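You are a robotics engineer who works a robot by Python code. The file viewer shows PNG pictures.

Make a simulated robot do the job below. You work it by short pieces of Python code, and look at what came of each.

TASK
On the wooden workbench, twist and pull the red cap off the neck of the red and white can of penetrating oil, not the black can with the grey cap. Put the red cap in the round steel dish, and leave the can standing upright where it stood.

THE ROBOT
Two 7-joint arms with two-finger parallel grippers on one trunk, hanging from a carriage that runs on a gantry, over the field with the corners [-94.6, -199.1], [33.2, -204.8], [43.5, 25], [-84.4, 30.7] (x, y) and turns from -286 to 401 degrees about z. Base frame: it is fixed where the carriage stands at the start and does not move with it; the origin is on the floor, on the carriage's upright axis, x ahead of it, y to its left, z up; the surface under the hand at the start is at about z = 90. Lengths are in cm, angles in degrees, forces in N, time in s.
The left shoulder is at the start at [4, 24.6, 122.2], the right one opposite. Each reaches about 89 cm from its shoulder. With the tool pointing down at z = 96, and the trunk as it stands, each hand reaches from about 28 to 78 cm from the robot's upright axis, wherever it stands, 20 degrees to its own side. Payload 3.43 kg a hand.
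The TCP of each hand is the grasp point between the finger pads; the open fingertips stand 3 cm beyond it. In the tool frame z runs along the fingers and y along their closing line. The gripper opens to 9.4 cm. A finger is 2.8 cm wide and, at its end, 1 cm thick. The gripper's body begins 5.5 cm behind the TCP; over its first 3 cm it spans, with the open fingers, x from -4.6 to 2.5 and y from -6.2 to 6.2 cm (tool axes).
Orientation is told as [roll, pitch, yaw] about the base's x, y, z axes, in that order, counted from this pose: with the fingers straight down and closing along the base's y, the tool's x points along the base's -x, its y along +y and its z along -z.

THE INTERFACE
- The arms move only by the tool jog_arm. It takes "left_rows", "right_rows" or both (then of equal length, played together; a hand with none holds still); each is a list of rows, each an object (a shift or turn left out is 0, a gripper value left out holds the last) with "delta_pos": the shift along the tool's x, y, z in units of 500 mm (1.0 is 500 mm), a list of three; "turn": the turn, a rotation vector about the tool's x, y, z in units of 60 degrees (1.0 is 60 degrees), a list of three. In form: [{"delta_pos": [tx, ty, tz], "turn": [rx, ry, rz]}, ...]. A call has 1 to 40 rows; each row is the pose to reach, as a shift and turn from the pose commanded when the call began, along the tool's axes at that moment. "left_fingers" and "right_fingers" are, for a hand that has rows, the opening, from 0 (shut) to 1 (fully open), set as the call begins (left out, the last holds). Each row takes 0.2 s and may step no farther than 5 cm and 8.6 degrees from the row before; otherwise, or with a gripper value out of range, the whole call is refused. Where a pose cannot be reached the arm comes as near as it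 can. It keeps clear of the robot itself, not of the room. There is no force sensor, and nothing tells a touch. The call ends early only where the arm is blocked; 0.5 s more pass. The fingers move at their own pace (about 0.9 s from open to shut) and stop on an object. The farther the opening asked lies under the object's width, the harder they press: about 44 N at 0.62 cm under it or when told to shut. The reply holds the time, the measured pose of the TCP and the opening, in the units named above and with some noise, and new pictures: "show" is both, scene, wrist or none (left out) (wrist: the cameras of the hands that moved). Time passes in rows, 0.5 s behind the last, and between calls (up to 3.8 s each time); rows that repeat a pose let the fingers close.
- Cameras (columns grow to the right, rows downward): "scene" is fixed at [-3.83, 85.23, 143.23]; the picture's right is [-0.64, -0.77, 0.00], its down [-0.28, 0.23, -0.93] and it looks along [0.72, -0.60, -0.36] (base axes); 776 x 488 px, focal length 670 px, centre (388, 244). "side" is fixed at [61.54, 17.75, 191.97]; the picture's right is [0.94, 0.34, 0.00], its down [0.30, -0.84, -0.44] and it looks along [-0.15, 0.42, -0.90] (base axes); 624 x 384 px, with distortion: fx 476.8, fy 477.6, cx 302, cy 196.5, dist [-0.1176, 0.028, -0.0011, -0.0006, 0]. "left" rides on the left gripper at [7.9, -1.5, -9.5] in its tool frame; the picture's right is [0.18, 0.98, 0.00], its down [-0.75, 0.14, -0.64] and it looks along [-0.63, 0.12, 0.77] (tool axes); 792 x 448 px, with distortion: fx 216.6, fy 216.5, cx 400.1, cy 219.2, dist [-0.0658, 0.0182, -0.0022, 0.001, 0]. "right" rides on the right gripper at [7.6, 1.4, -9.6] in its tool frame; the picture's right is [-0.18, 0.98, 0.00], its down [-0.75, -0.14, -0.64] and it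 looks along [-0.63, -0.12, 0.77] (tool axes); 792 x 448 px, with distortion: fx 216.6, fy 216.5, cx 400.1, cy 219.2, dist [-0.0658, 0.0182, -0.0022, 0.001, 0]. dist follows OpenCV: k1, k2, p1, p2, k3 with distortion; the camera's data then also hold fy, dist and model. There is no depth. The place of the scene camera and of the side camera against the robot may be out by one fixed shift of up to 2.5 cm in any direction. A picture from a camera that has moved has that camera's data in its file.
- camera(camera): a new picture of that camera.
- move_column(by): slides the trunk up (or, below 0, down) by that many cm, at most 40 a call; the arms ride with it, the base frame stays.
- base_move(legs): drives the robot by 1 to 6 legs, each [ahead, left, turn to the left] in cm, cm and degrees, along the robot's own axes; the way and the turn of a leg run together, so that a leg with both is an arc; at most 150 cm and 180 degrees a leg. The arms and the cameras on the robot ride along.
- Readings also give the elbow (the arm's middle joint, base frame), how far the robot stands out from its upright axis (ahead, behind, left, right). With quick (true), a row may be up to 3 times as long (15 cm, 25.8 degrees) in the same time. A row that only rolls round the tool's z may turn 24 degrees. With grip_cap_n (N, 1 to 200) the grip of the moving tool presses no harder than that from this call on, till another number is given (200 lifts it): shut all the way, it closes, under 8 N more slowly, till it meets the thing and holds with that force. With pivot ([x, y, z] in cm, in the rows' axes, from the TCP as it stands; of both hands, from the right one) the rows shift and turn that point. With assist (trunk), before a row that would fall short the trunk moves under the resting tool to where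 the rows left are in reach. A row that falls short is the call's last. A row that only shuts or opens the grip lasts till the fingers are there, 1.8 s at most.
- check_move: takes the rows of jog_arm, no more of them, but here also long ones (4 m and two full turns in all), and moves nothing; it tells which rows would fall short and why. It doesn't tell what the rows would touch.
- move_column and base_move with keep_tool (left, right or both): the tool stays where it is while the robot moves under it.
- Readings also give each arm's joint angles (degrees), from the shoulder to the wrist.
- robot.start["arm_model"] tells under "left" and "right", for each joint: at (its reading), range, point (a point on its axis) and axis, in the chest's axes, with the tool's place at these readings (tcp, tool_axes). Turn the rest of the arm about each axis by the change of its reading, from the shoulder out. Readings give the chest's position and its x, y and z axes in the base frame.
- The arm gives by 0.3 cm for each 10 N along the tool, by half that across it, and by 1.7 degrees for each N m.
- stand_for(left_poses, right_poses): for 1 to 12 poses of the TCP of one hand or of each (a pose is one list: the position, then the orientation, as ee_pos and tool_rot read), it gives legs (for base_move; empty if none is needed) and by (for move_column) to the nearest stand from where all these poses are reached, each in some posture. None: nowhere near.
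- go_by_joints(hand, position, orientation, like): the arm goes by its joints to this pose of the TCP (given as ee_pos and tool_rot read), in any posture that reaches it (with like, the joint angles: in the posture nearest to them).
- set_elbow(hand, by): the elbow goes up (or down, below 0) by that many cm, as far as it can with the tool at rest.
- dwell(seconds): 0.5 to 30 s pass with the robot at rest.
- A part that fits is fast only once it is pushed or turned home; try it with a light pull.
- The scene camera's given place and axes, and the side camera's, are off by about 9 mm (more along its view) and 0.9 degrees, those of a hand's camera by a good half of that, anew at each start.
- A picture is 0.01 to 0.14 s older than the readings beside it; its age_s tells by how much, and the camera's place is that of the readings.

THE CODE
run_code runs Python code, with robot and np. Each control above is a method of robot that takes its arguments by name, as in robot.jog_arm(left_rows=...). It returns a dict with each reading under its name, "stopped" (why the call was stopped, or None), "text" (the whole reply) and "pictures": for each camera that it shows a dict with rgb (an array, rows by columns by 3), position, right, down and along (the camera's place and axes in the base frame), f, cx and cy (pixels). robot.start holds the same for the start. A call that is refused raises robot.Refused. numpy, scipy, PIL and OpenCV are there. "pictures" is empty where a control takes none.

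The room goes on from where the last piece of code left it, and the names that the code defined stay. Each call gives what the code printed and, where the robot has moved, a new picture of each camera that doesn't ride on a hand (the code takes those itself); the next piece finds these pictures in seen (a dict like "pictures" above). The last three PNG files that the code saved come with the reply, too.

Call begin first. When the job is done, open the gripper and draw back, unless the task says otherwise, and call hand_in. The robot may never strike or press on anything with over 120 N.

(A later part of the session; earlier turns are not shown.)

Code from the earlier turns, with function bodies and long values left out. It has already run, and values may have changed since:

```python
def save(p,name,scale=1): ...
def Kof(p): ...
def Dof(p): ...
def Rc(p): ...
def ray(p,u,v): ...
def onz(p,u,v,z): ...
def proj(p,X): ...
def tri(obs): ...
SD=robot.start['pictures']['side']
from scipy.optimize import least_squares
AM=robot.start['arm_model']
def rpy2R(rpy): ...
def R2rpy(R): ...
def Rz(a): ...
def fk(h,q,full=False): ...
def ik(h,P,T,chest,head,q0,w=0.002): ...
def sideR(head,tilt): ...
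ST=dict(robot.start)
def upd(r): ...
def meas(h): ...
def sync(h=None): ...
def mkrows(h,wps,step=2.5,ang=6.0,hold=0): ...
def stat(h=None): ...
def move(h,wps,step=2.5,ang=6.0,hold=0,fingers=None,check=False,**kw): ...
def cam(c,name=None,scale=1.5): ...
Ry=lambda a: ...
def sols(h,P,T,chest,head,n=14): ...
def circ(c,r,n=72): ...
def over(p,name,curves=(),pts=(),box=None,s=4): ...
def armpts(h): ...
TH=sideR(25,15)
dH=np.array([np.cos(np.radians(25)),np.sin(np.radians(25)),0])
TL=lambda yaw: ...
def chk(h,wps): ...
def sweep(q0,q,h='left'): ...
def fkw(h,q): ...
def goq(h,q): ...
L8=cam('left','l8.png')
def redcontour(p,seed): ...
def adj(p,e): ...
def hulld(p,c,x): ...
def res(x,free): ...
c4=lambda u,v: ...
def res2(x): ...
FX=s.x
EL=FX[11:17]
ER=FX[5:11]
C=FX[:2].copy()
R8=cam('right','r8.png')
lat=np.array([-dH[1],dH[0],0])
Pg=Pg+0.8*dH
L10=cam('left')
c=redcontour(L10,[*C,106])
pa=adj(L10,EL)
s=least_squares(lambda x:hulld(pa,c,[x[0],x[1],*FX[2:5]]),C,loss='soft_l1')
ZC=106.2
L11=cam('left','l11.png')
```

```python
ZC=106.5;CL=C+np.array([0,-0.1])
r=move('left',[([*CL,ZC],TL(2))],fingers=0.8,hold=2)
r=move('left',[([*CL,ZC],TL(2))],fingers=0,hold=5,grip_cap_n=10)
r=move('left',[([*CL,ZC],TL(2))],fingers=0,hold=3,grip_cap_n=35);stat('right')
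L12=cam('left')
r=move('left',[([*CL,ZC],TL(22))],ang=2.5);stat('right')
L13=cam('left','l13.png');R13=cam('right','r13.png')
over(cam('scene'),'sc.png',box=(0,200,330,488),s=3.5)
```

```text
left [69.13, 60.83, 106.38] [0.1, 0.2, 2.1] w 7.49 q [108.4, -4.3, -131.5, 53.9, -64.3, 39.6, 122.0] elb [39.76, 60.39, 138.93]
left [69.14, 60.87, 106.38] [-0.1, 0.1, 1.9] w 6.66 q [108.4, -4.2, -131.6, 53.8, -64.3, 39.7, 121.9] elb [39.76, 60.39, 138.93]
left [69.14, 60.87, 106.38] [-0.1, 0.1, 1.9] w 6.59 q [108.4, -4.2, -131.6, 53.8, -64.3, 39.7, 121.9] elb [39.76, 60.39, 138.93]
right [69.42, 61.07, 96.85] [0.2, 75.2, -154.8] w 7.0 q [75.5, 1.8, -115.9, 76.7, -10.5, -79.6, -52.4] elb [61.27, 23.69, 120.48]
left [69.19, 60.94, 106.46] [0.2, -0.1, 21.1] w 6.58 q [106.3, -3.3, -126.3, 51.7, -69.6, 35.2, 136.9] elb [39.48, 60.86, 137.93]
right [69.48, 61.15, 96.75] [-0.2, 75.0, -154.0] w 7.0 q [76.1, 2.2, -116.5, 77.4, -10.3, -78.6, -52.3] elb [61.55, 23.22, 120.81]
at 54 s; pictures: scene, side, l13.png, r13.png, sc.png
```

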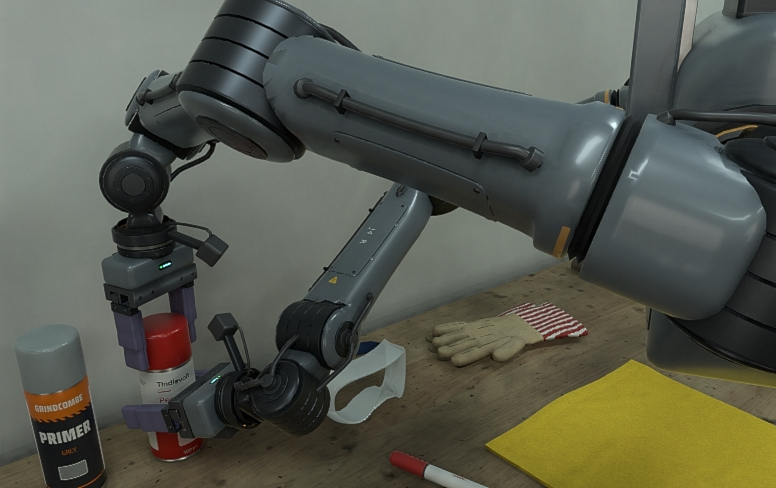

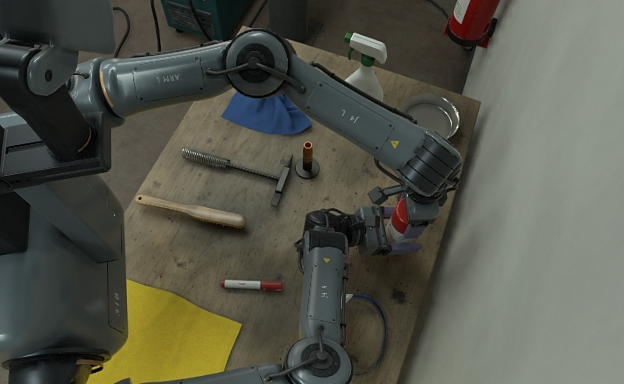

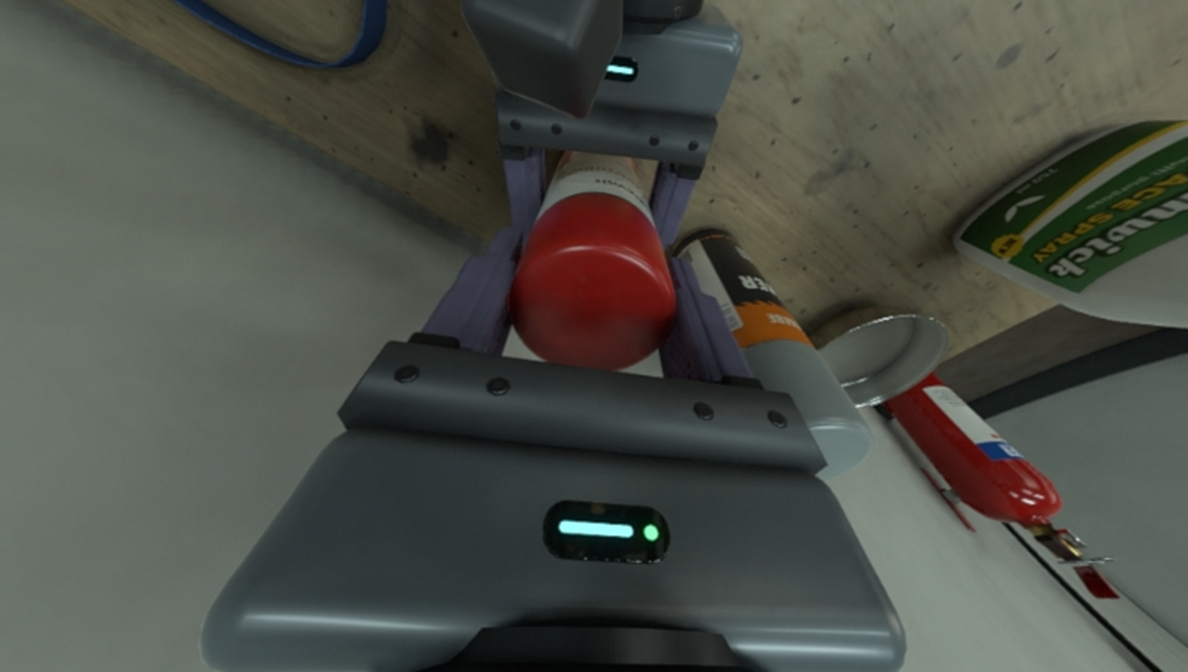

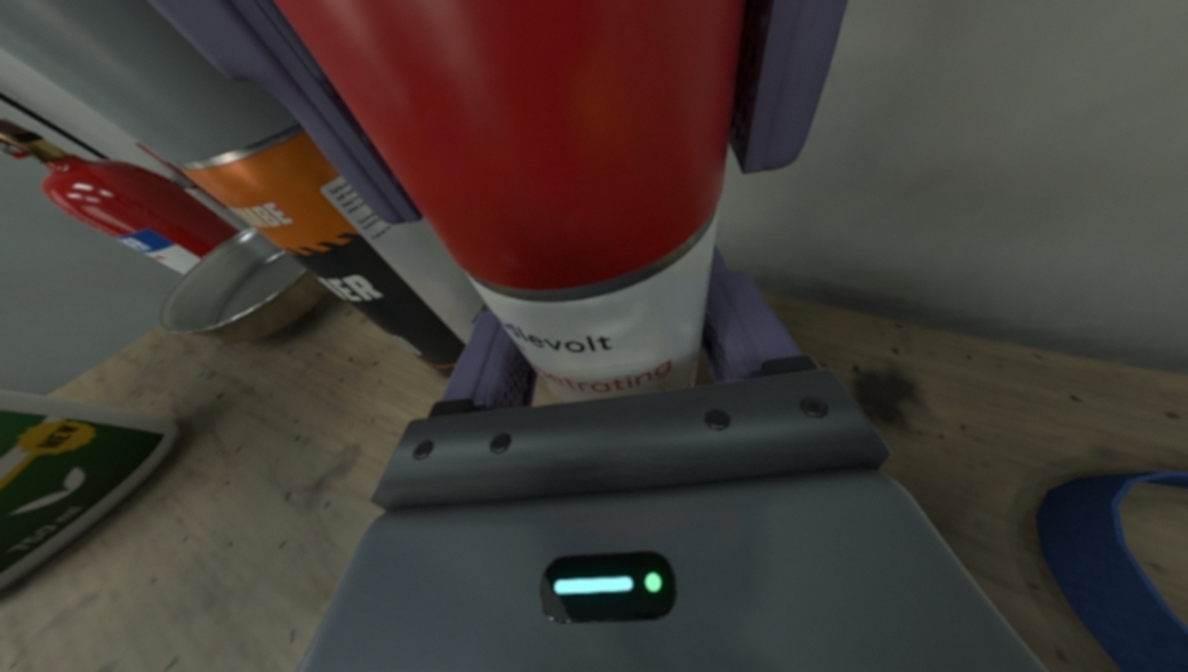

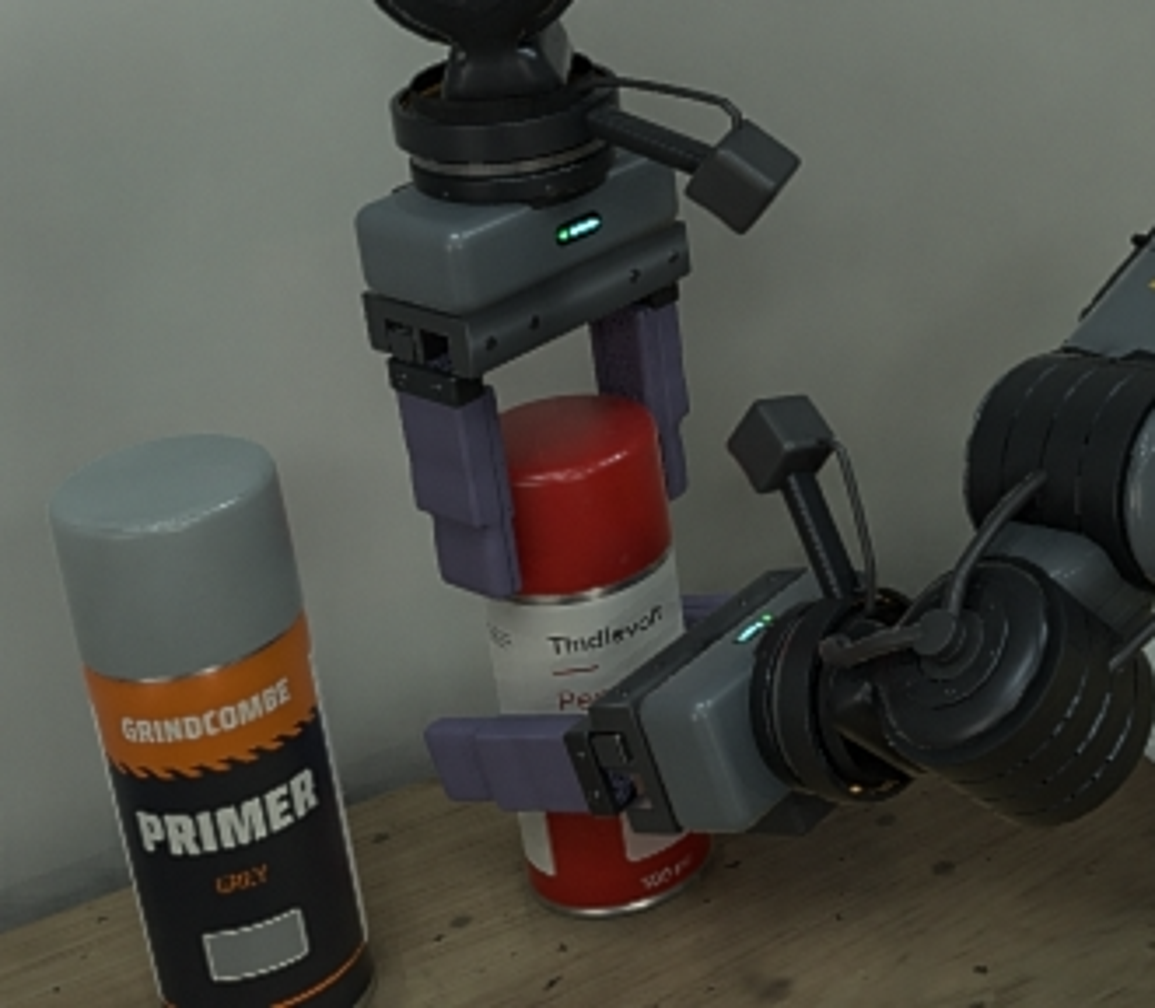

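```python
r=move('left',[([*CL,ZC+0.9],TL(45))],ang=2.0);stat('right')
R14=cam('right','r14.png')
over(cam('scene'),'sc.png',box=(0,200,330,488),s=3.5)
```

```text
left [69.29, 60.96, 107.34] [0.0, 0.1, 45.1] w 6.57 q [104.4, -3.5, -120.7, 47.3, -76.1, 31.9, 155.3] elb [39.75, 60.64, 136.74]
right [69.46, 61.18, 96.74] [0.2, 75.2, -154.8] w 7.0 q [75.5, 1.8, -115.8, 76.7, -10.6, -79.5, -52.5] elb [61.37, 23.62, 120.59]
at 57 s; pictures: scene, side, r14.png, sc.png
```

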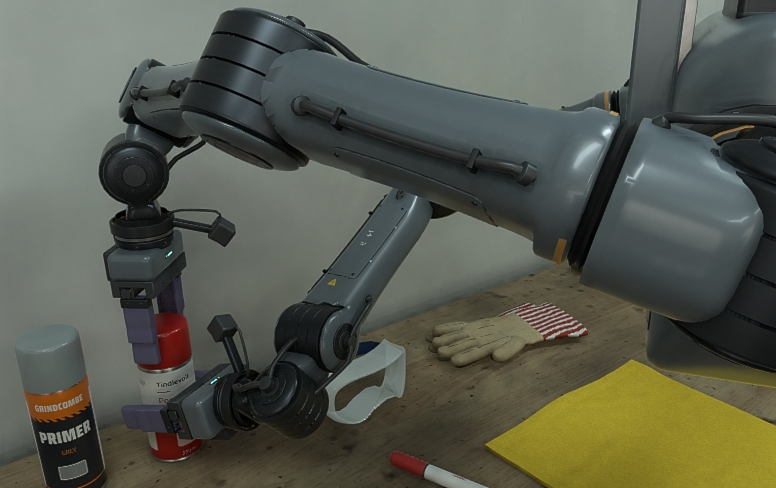

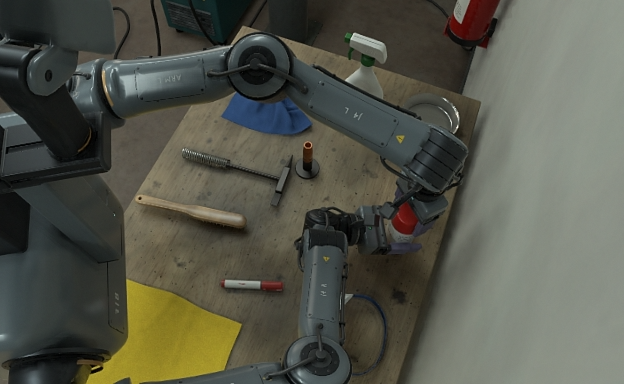

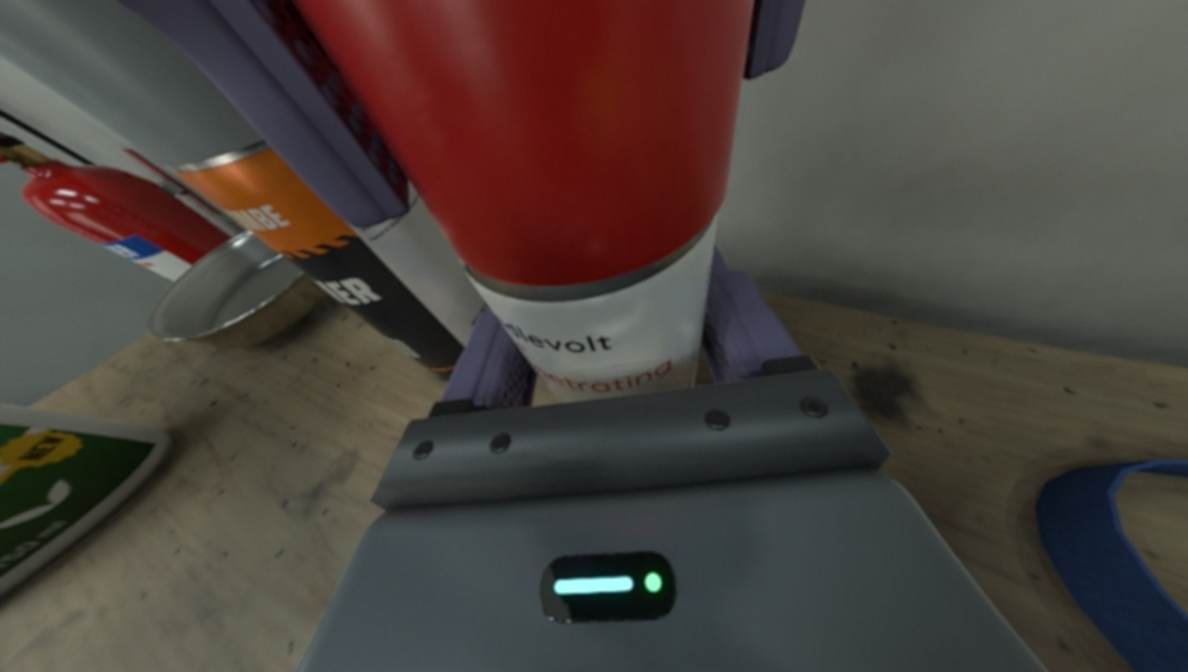

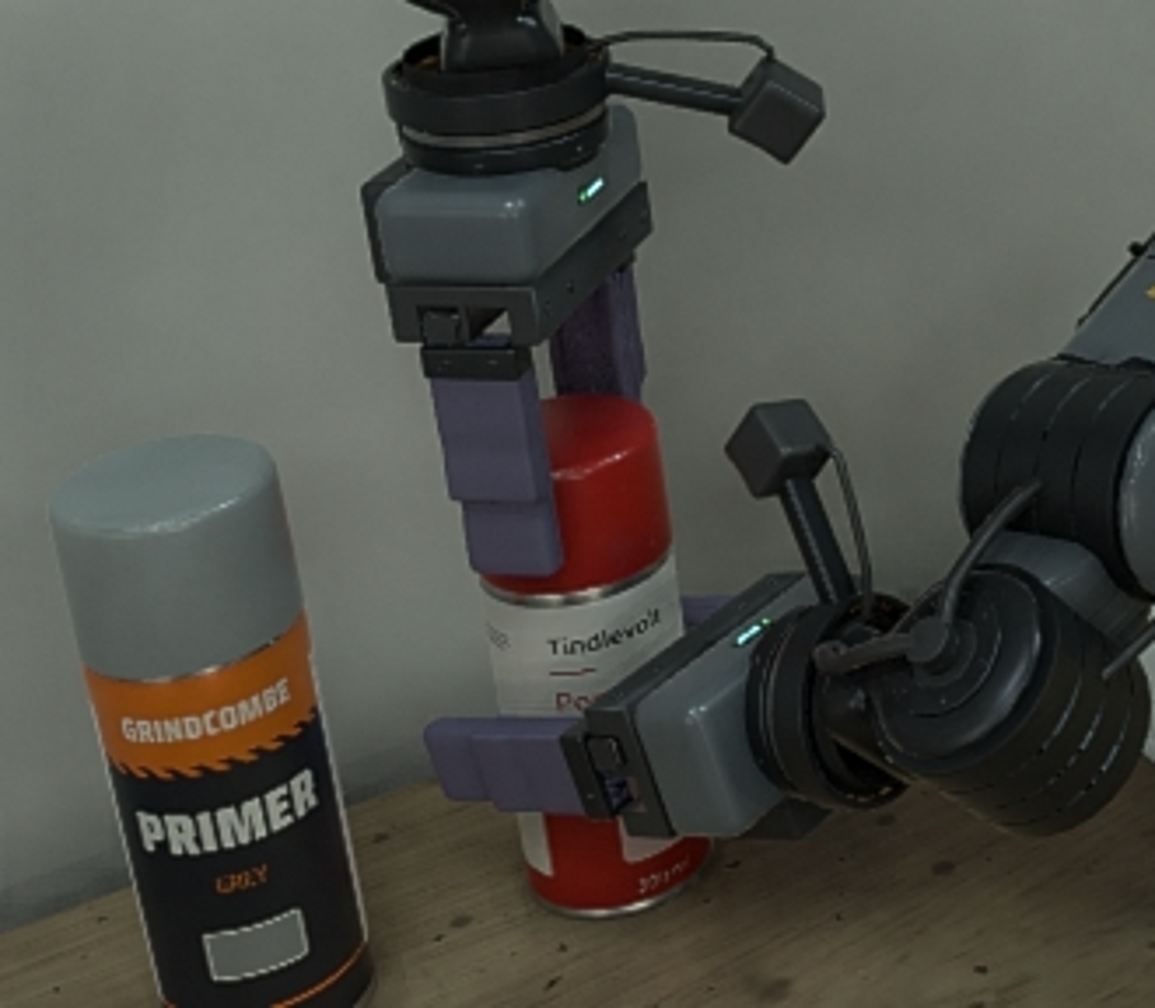

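```python
r=move('left',[([*CL,ZC+1.5],TL(45))],step=0.15);stat('right')
R15=cam('right','r15.png');L15=cam('left','l15.png')
over(cam('scene'),'sc.png',box=(0,200,330,488),s=3.5)
```

```text
left [69.19, 60.87, 107.94] [0.0, 0.1, 45.1] w 6.58 q [105.0, -3.4, -120.4, 47.6, -76.7, 32.0, 155.3] elb [39.83, 60.7, 137.3]
right [69.46, 61.18, 96.74] [0.2, 75.2, -154.8] w 7.0 q [75.5, 1.8, -115.8, 76.7, -10.6, -79.5, -52.5] elb [61.37, 23.62, 120.59]
at 58 s; pictures: scene, side, r15.png, l15.png, sc.png
```

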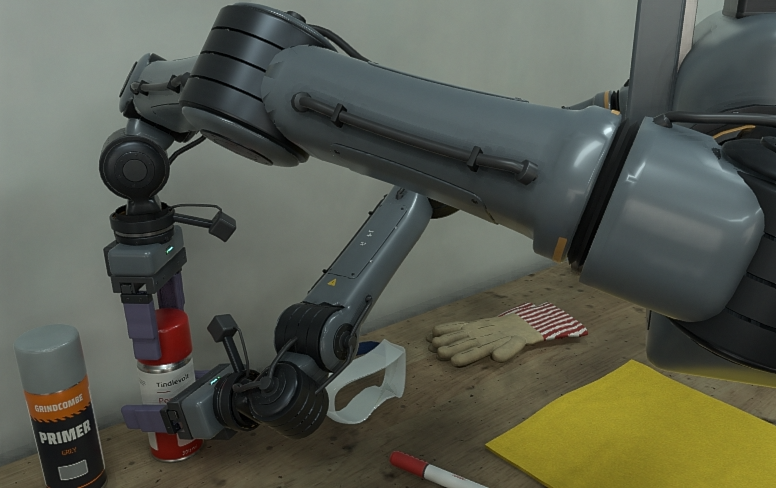

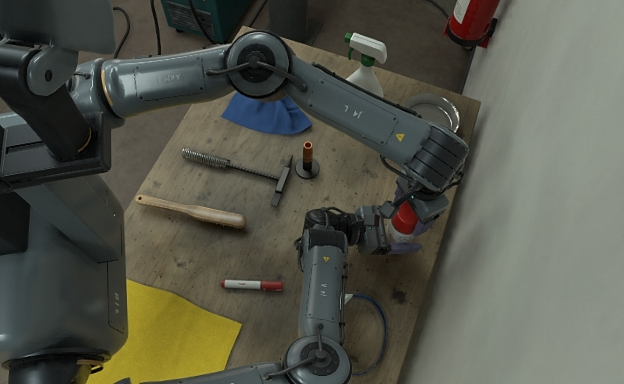

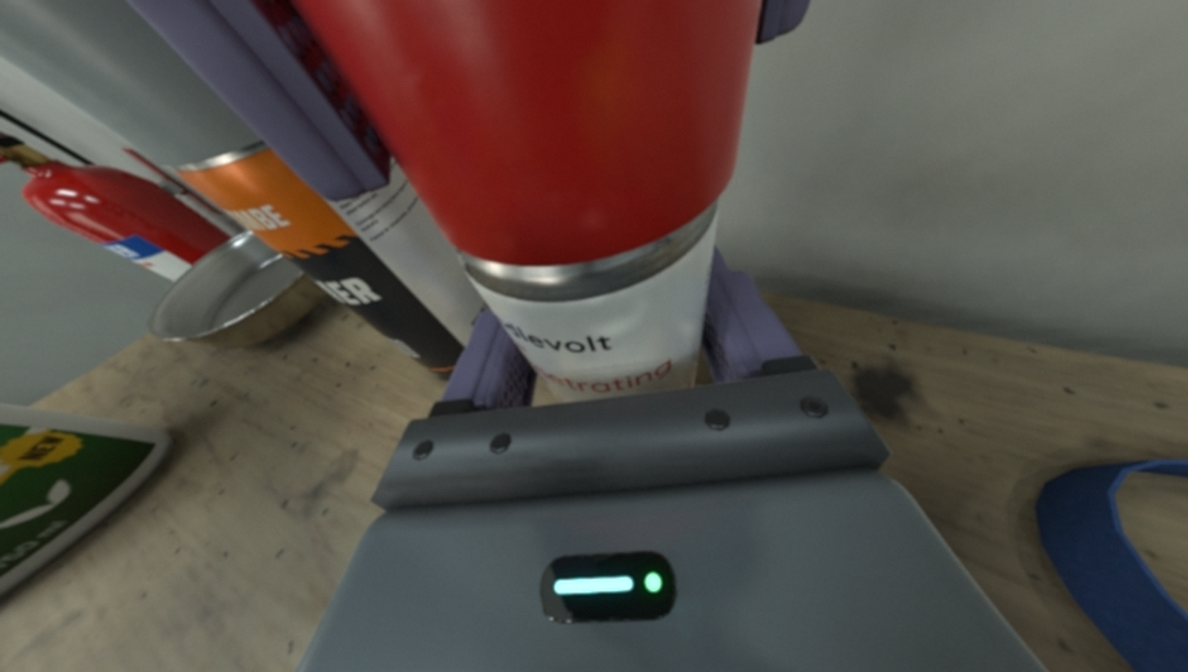

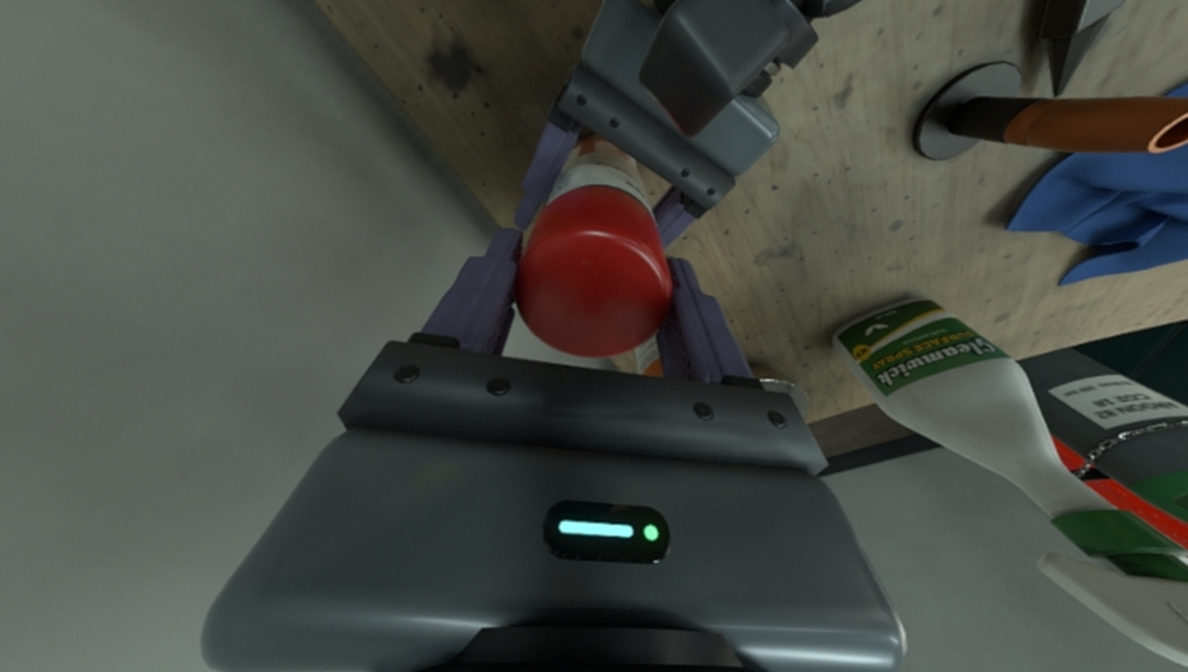

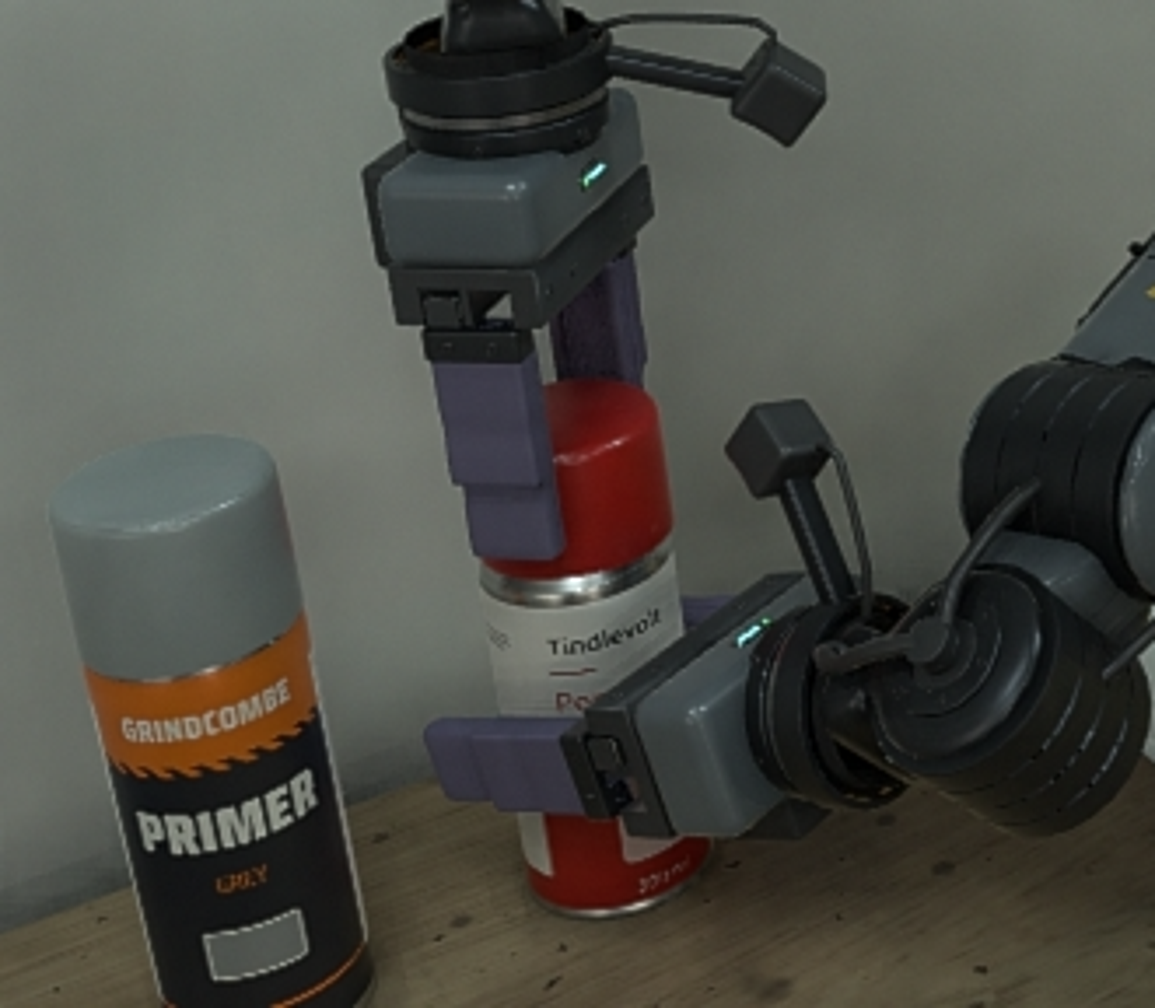

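```python
r=move('left',[([*CL,ZC+4],TL(42))],step=0.4,ang=1)
r=move('left',[([*CL,116],TL(25))],step=0.8,ang=3);stat('right')
R16=cam('right','r16.png');L16=cam('left','l16.png')
over(cam('scene'),'sc.png',box=(0,200,330,488),s=3.5)
```

```text
left [69.26, 60.87, 110.38] [-0.1, 0.1, 42.0] w 6.58 q [107.4, -4.1, -121.0, 46.6, -78.4, 34.6, 150.9] elb [39.62, 60.47, 138.72]
left [69.02, 60.81, 115.9] [-0.3, -0.2, 25.0] w 6.58 q [116.2, -5.9, -129.6, 49.3, -75.0, 46.8, 136.8] elb [38.81, 58.61, 142.88]
right [69.46, 61.19, 96.74] [0.2, 75.2, -154.9] w 7.0 q [75.7, 2.0, -115.4, 77.1, -10.8, -79.7, -52.7] elb [61.36, 23.32, 120.27]
at 61 s; pictures: scene, side, r16.png, l16.png, sc.png
```

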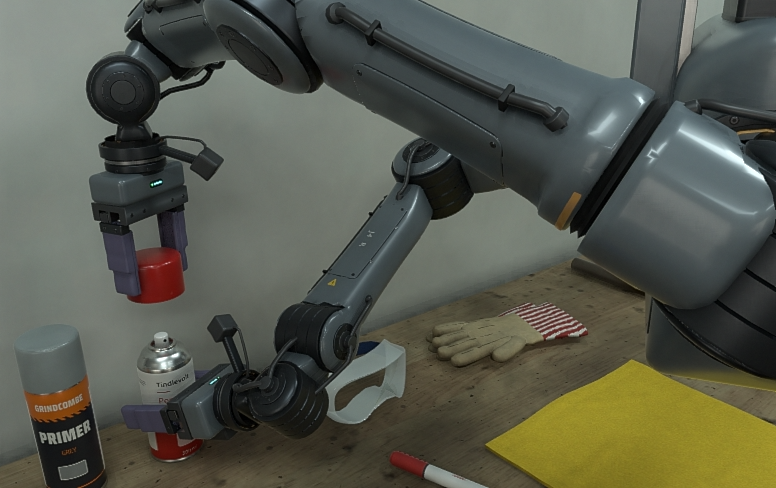

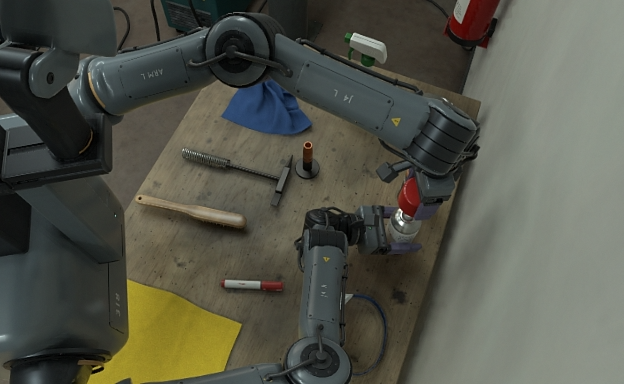

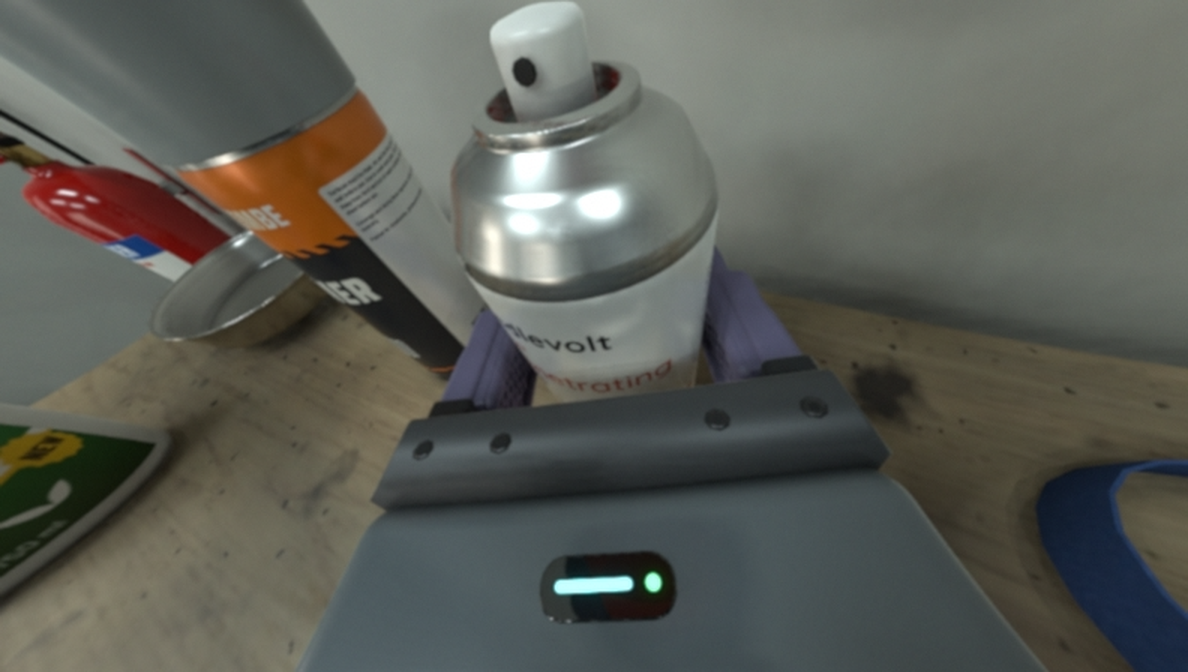

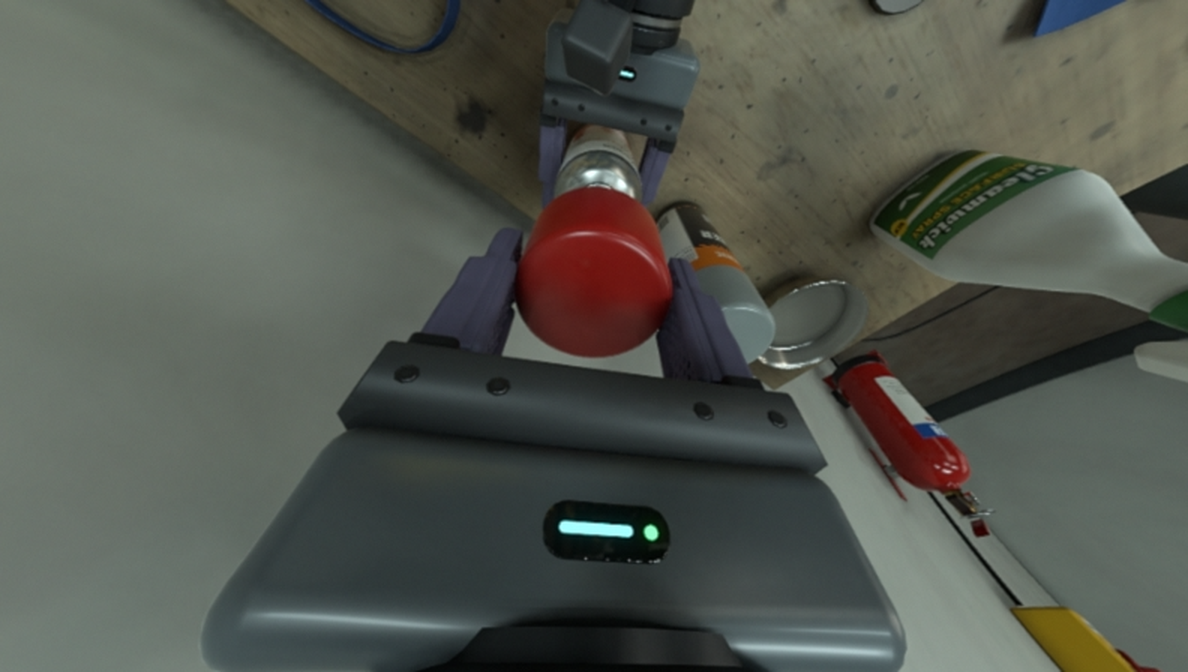

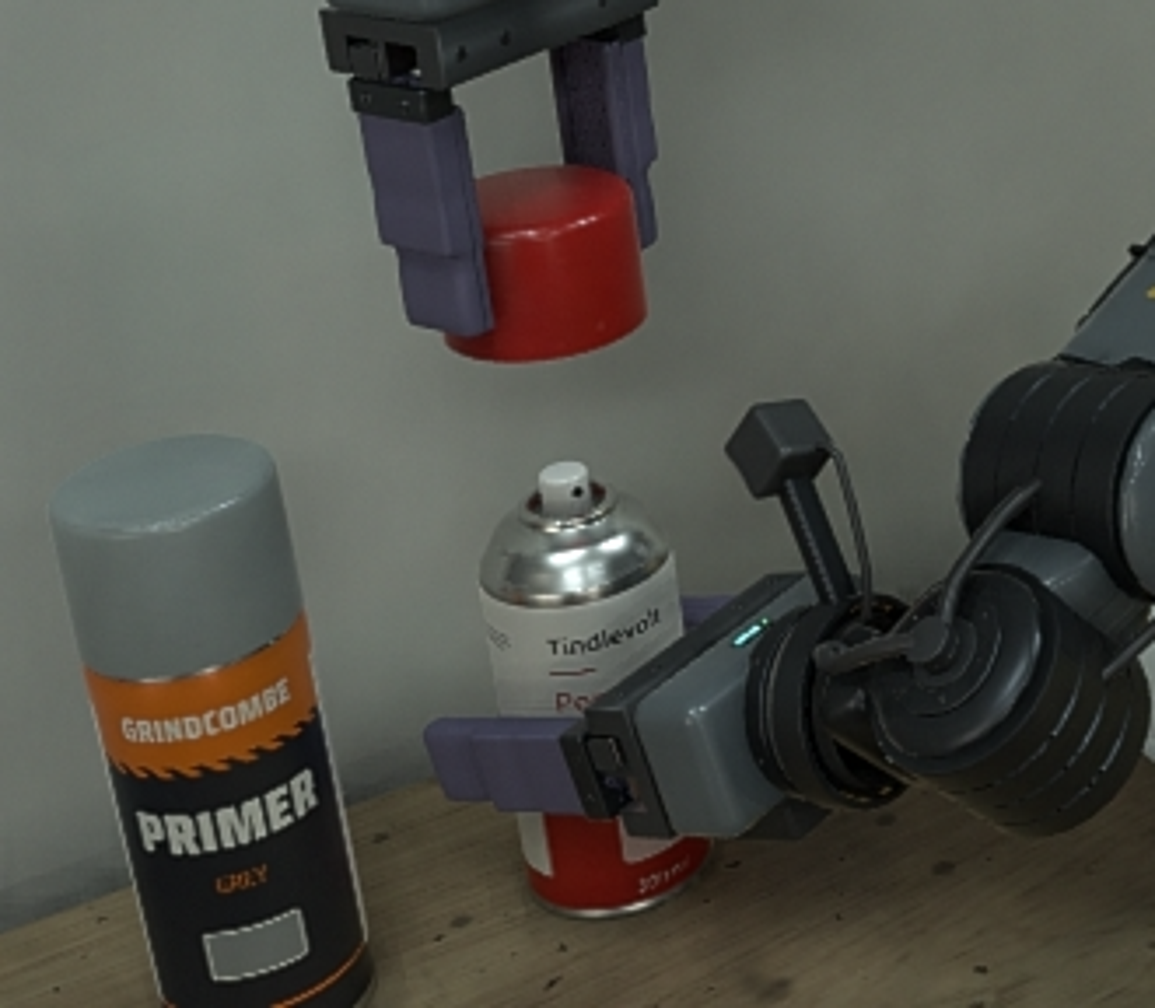

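```python
r=move('right',[(Pg,TH)],fingers=0.82,hold=3)
r=move('right',[(Pg,TH)],fingers=1.0,hold=2)
Pb=np.array([*C,97.3])-10*dH
r=move('right',[(Pb,TH)],step=1.0)
r=move('right',[(Pb+[0,0,12]-2*dH,TH)],step=2.0)
R17=cam('right','r17.png')
# dish rim points picked by hand in three views
rim=[(adj(L8,EL),np.array([(992,225),(975,201),(940,198),(900,212),(865,240),(975,268),(935,303),(880,322)])/1.5),
     (adj(L11,EL),np.array([(1112,232),(1095,207),(1040,205),(985,225),(930,260),(1085,280),(1030,322),(960,348)])/1.5),
     (adj(R8,ER),np.array([(196,275),(210,248),(250,215),(300,189),(325,184),(215,289),(260,281),(310,255)])/1.5)]
def rr(x):
    out=[]
    for p,uv in rim:
        cu=proj(p,circ([x[0],x[1],x[2]],x[3],720))
        out+= [np.min(np.linalg.norm(cu-a,axis=1)) for a in uv]
    return np.array(out)
s=least_squares(rr,[69,95,93,7.5],loss='soft_l1',diff_step=1e-4);print(s.x,s.fun)
DX=s.x
print(onz(SD,1076/2.5,295/2.5,DX[2]),onz(SD,1003/2.5,295/2.5,DX[2]),onz(SD,1150/2.5,297/2.5,DX[2]))
over(adj(L11,EL),'d.png',[circ(DX[:3],DX[3])],box=(560,100,780,270),s=4)
```

```text
right [69.46, 61.19, 96.73] [0.2, 75.0, -154.9] w 7.66 q [75.7, 2.0, -115.4, 77.1, -10.8, -79.7, -52.7] elb [61.36, 23.32, 120.27]
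right [69.46, 61.19, 96.73] [0.4, 75.3, -154.8] w 9.37 q [75.7, 2.0, -115.4, 77.1, -10.8, -79.7, -52.7] elb [61.36, 23.32, 120.27]
right [60.26, 56.53, 97.22] [0.3, 75.1, -154.7] w 9.37 q [73.0, 4.1, -114.8, 94.0, -12.4, -96.1, -51.4] elb [61.36, 22.26, 118.28]
right [58.39, 55.63, 109.1] [0.2, 75.1, -154.8] w 9.37 q [72.2, 10.2, -97.3, 108.7, -13.6, -104.6, -68.0] elb [63.0, 19.28, 119.37]
[69.41 96.26 92.97  7.82] [1.12 0.21 1.08 0.84 1.31 0.13 0.37 1.2  1.41 0.18 1.1  0.5  1.47 1.58
 2.64 0.31 0.17 0.59 0.73 1.13 0.17 0.11 1.42 2.44]
[68.44 95.92 92.97] [61.35 93.31 92.97] [75.76 98.38 92.97]
at 68 s; pictures: scene, side, r17.png, d.png
```

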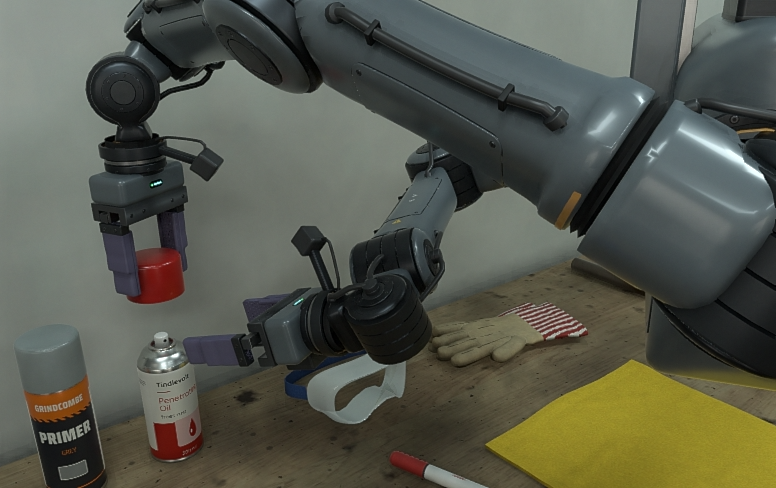

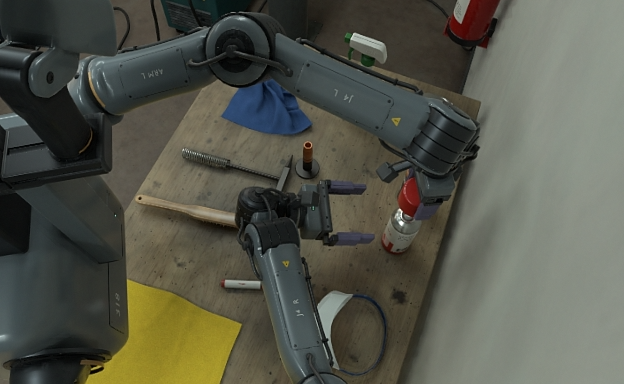

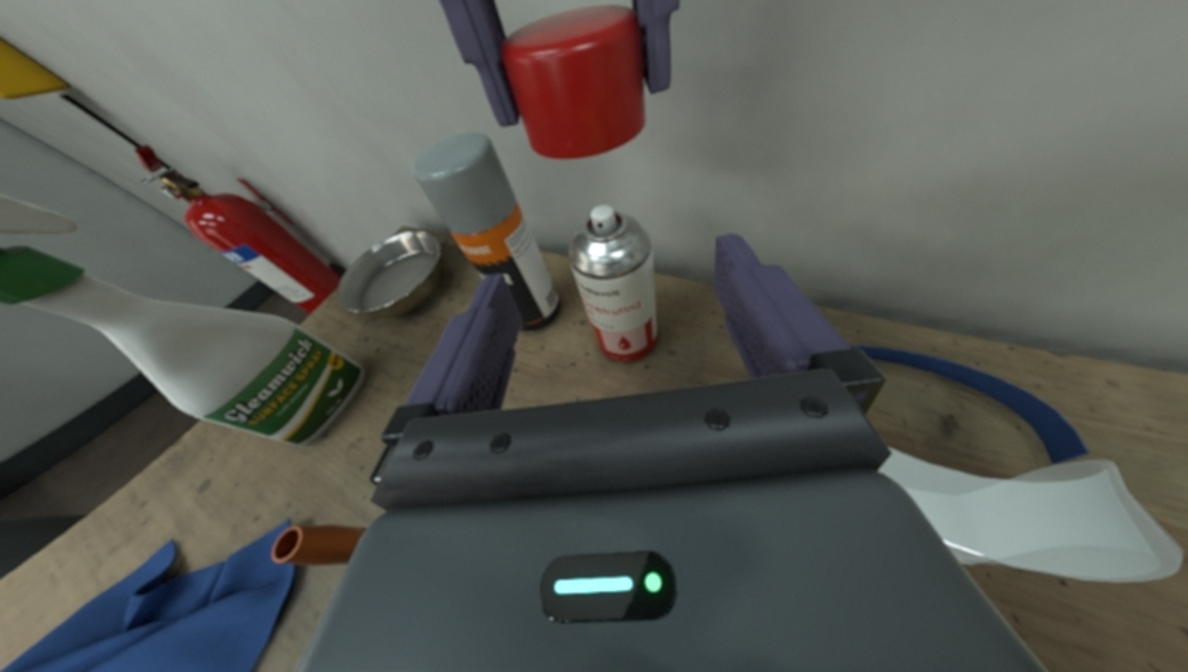

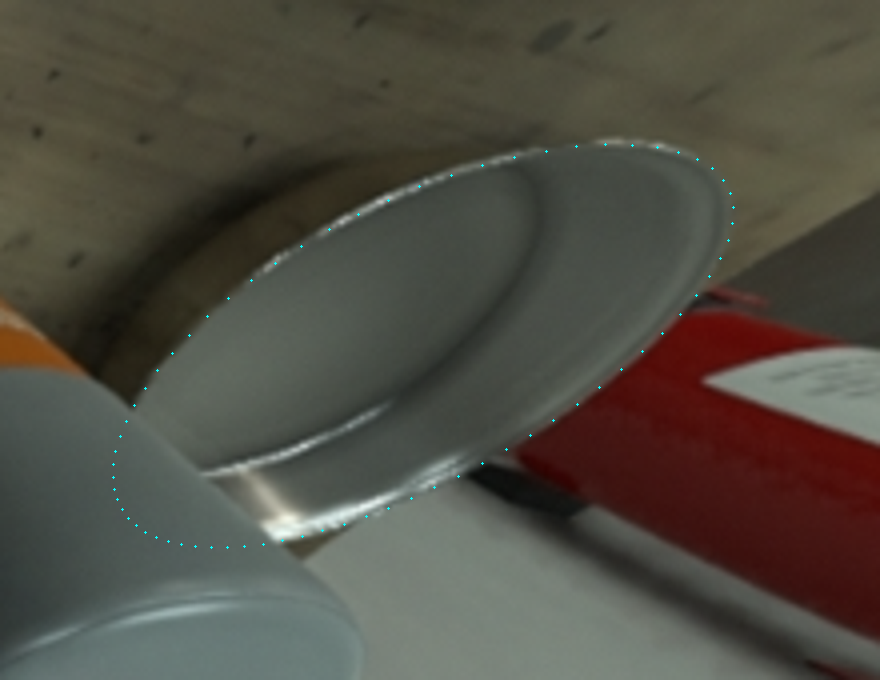

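```python
D=DX[:2].copy()
def segd(a,b,c,d):
    A=a+np.outer(np.linspace(0,1,30),b-a);B=c+np.outer(np.linspace(0,1,30),d-c)
    return np.linalg.norm(A[:,None]-B[None],axis=2).min()
SPR=(np.array([50.3,92.7,90]),np.array([50.3,92.7,114]));PRI=(np.array([69.3,73.5,90]),np.array([69.3,73.5,108.5]))
ql=np.array(ST['left_joint angles']);rgL=np.array(AM['left']['range'])
for (x,y,hd,cz) in [(30,25,10,130),(34,25,10,130),(34,25,0,130),(38,25,10,130),(38,25,20,130),(34,25,10,124),(30,25,0,124),(38,25,0,130),(34,25,-15,130),(28,25,-15,128)]:
    out=[];q=ql.copy()
    for z in (117,105,94.8):
        q,e,pts=ik('left',[*D,z],TL(35),[x,y,cz],hd,q)
        out.append((z,round(e,2),q.round(0).tolist(),pts[3].round(0).tolist(),pts[4].round(0).tolist(),round(min(segd(pts[3],pts[4],*SPR),segd(pts[1],pts[3],*SPR)),1)))
    print((x,y,hd,cz));[print('   ',*o) for o in (out[0],out[2])]
```

```text
(30, 25, 10, 130)
    117 2.68 [128.0, 53.0, -144.0, 53.0, -81.0, 30.0, 108.0] [44.0, 79.0, 141.0] [69.0, 91.0, 141.0] 29.0
    94.8 0.0 [99.0, 53.0, -139.0, 49.0, -60.0, 31.0, 117.0] [47.0, 79.0, 131.0] [70.0, 92.0, 121.0] 16.0
(34, 25, 10, 130)
    117 3.97 [133.0, 60.0, -144.0, 61.0, -81.0, 25.0, 110.0] [44.0, 80.0, 141.0] [70.0, 93.0, 141.0] 28.0
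    94.8 0.0 [106.0, 61.0, -142.0, 60.0, -60.0, 25.0, 118.0] [47.0, 81.0, 133.0] [70.0, 93.0, 121.0] 16.0
(34, 25, 0, 130)
    117 9.82 [133.0, 71.0, -144.0, 52.0, -81.0, 19.0, 102.0] [49.0, 81.0, 137.0] [73.0, 96.0, 137.0] 24.9
    94.8 0.0 [118.0, 80.0, -144.0, 66.0, -67.0, 15.0, 112.0] [46.0, 83.0, 131.0] [70.0, 94.0, 121.0] 15.0
(38, 25, 10, 130)
    117 6.04 [136.0, 65.0, -144.0, 65.0, -81.0, 21.0, 109.0] [45.0, 82.0, 140.0] [71.0, 94.0, 140.0] 26.8
    94.8 0.0 [112.0, 68.0, -143.0, 68.0, -61.0, 19.0, 116.0] [46.0, 83.0, 133.0] [70.0, 94.0, 121.0] 15.8
(38, 25, 20, 130)
    117 1.07 [128.0, 47.0, -144.0, 59.0, -81.0, 33.0, 108.0] [45.0, 79.0, 143.0] [70.0, 92.0, 142.0] 30.3
    94.8 0.0 [102.0, 50.0, -139.0, 59.0, -58.0, 27.0, 118.0] [47.0, 81.0, 133.0] [70.0, 93.0, 121.0] 16.2
(34, 25, 10, 124)
    117 7.4 [137.0, 58.0, -144.0, 60.0, -81.0, 25.0, 110.0] [44.0, 80.0, 136.0] [69.0, 92.0, 139.0] 24.8
    94.8 0.0 [115.0, 62.0, -142.0, 62.0, -68.0, 24.0, 115.0] [45.0, 81.0, 129.0] [70.0, 93.0, 121.0] 14.4
(30, 25, 0, 124)
    117 10.95 [136.0, 65.0, -144.0, 48.0, -81.0, 21.0, 104.0] [47.0, 80.0, 134.0] [71.0, 94.0, 137.0] 22.7
    94.8 0.0 [121.0, 73.0, -144.0, 60.0, -73.0, 19.0, 111.0] [45.0, 82.0, 128.0] [70.0, 94.0, 121.0] 13.7
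(38, 25, 0, 130)
    117 12.35 [133.0, 73.0, -144.0, 50.0, -81.0, 18.0, 98.0] [52.0, 82.0, 136.0] [75.0, 98.0, 136.0] 24.2
    94.8 0.0 [127.0, 90.0, -144.0, 71.0, -74.0, 5.0, 107.0] [45.0, 84.0, 129.0] [70.0, 96.0, 122.0] 13.6
(34, 25, -15, 130)
    117 0.0 [29.0, 122.0, -51.0, 74.0, -81.0, 31.0, 105.0] [46.0, 78.0, 145.0] [71.0, 92.0, 143.0] 31.7
    94.8 0.0 [38.0, 107.0, -81.0, 76.0, -52.0, 23.0, 118.0] [49.0, 81.0, 136.0] [70.0, 93.0, 121.0] 17.7
(28, 25, -15, 128)
    117 13.93 [113.0, 70.0, -144.0, 9.0, -81.0, 34.0, 81.0] [59.0, 75.0, 131.0] [76.0, 97.0, 134.0] 25.1
    94.8 0.0 [111.0, 98.0, -119.0, 56.0, -81.0, 3.0, 99.0] [46.0, 81.0, 126.0] [70.0, 96.0, 122.0] 12.7
at 68 s; pictures: none, as the robot has not moved
```

```python
def margin(h,q): rg=np.array(AM[h]['range']);return np.minimum(q-rg[:,0],rg[:,1]-q).min()
path=[[69,61,117],[68,70,117],[68,80,116],[69,90,110],[*D,104],[*D,99],[*D,94.8]]
for (x,y,hd,cz) in [(30,25,15,130),(32,25,15,133),(32,25,20,133),(34,25,20,133),(34,25,15,136),(30,25,10,133)]:
    q=ql.copy();o=[]
    for P in path:
        q,e,pts=ik('left',P,TL(25),[x,y,cz],hd,q);o.append((round(float(e),1),round(float(margin('left',q))),round(float(q[3]))))
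    print((x,y,hd,cz),o,q.round(0),pts[3].round(0),pts[4].round(0),round(segd(pts[3],pts[4],*SPR),1))
qr=np.array(ST['right_joint angles']);ch=np.array(ST['chest position']);hd0=ST['robot x, y, heading'][2]
print('now',Rz(-hd0)@(meas('right')[0]-ch))
for Pc,ah in [((36,-5,-12),25),((32,-10,-12),35),((30,-14,-10),40),((28,-8,-10),50),((34,-20,-10),30)]:
    q=qr.copy()
    P0c=Rz(-hd0)@(meas('right')[0]-ch)
    for s_ in np.linspace(0.2,1,5):
        q,e,pts=ik('right',P0c+(np.array(Pc)-P0c)*s_,sideR(-5+(ah+5)*s_,15),[0,0,0],0,q)
    print(Pc,ah,round(e,2),q.round(0),'elb',pts[3].round(0),'w5',pts[4].round(0),'-> x at (32,15deg):',(Rz(15)@pts[3])[0]+32, 'x now',(Rz(hd0)@pts[3])[0]+ch[0])
```

```text
(30, 25, 15, 130) [(0.0, 9, 108), (0.0, 6, 102), (0.0, 6, 88), (0.0, 3, 67), (0.0, 3, 45), (0.0, 5, 44), (0.0, 6, 41)] [  96.   42. -141.   41.  -58.   37.  108.] [ 48.  77. 130.] [ 70.  92. 120.] 16.2
(32, 25, 15, 133) [(0.0, 7, 114), (0.0, 9, 108), (0.0, 5, 94), (0.0, 3, 72), (0.0, 3, 52), (0.0, 5, 50), (0.0, 6, 47)] [  95.   46. -141.   47.  -53.   33.  111.] [ 48.  78. 133.] [ 70.  92. 120.] 16.7
(32, 25, 20, 133) [(0.0, 9, 109), (0.0, 11, 103), (0.0, 8, 89), (0.0, 3, 67), (0.0, 3, 44), (0.0, 4, 41), (0.0, 5, 36)] [  91.   35. -142.   36.  -53.   40.  110.] [ 48.  76. 131.] [ 70.  91. 120.] 16.8
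(34, 25, 20, 133) [(0.0, 7, 114), (0.0, 10, 107), (0.0, 7, 94), (0.0, 3, 72), (0.0, 3, 52), (0.0, 4, 49), (0.0, 5, 45)] [  94.   40. -142.   45.  -53.   35.  111.] [ 48.  78. 132.] [ 70.  92. 120.] 16.8
(34, 25, 15, 136) [(0.0, 4, 119), (0.0, 11, 113), (0.0, 4, 99), (0.0, 3, 77), (0.0, 3, 57), (0.0, 4, 54), (0.0, 6, 50)] [  93.   48. -141.   50.  -49.   31.  112.] [ 49.  79. 135.] [ 70.  92. 121.] 17.3
(30, 25, 10, 133) [(0.0, 7, 114), (0.0, 6, 108), (0.0, 3, 94), (0.0, 3, 72), (0.0, 3, 53), (0.0, 5, 51), (0.0, 6, 47)] [  95.   51. -141.   47.  -54.   32.  110.] [ 48.  79. 133.] [ 70.  92. 120.] 16.7
now [ 50.21   6.05 -21.04]
(36, -5, -12) 25 7.66 [ 54.  25. -64. 141. -81. -89. -40.] elb [ 31. -37. -17.] w5 [ 27. -12.  -4.] -> x at (32,15deg): 71.06521637477024 x now 63.16155271658751
(32, -10, -12) 35 12.76 [ 113.    4. -144.  141.  -81. -107.   42.] elb [ 36. -25.  11.] w5 [ 25. -12. -12.] -> x at (32,15deg): 73.6130339778756 x now 62.33096010940923
(30, -14, -10) 40 16.57 [ 110.    8. -144.  141.  -81. -112.   38.] elb [ 37. -28.   9.] w5 [ 25. -13. -12.] -> x at (32,15deg): 74.57916551233677 x now 63.84153513195277
(28, -8, -10) 50 15.32 [ 115.   -6. -144.  141.  -81. -112.   46.] elb [ 35. -19.  12.] w5 [ 23.  -9. -12.] -> x at (32,15deg): 71.11668243197593 x now 58.3385280326535
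(34, -20, -10) 30 15.67 [ 109.   23. -144.  141.  -81. -112.   33.] elb [ 35. -36.   8.] w5 [ 27. -17. -12.] -> x at (32,15deg): 75.24460481794057 x now 66.71873981510379
at 68 s; pictures: none, as the robot has not moved
```

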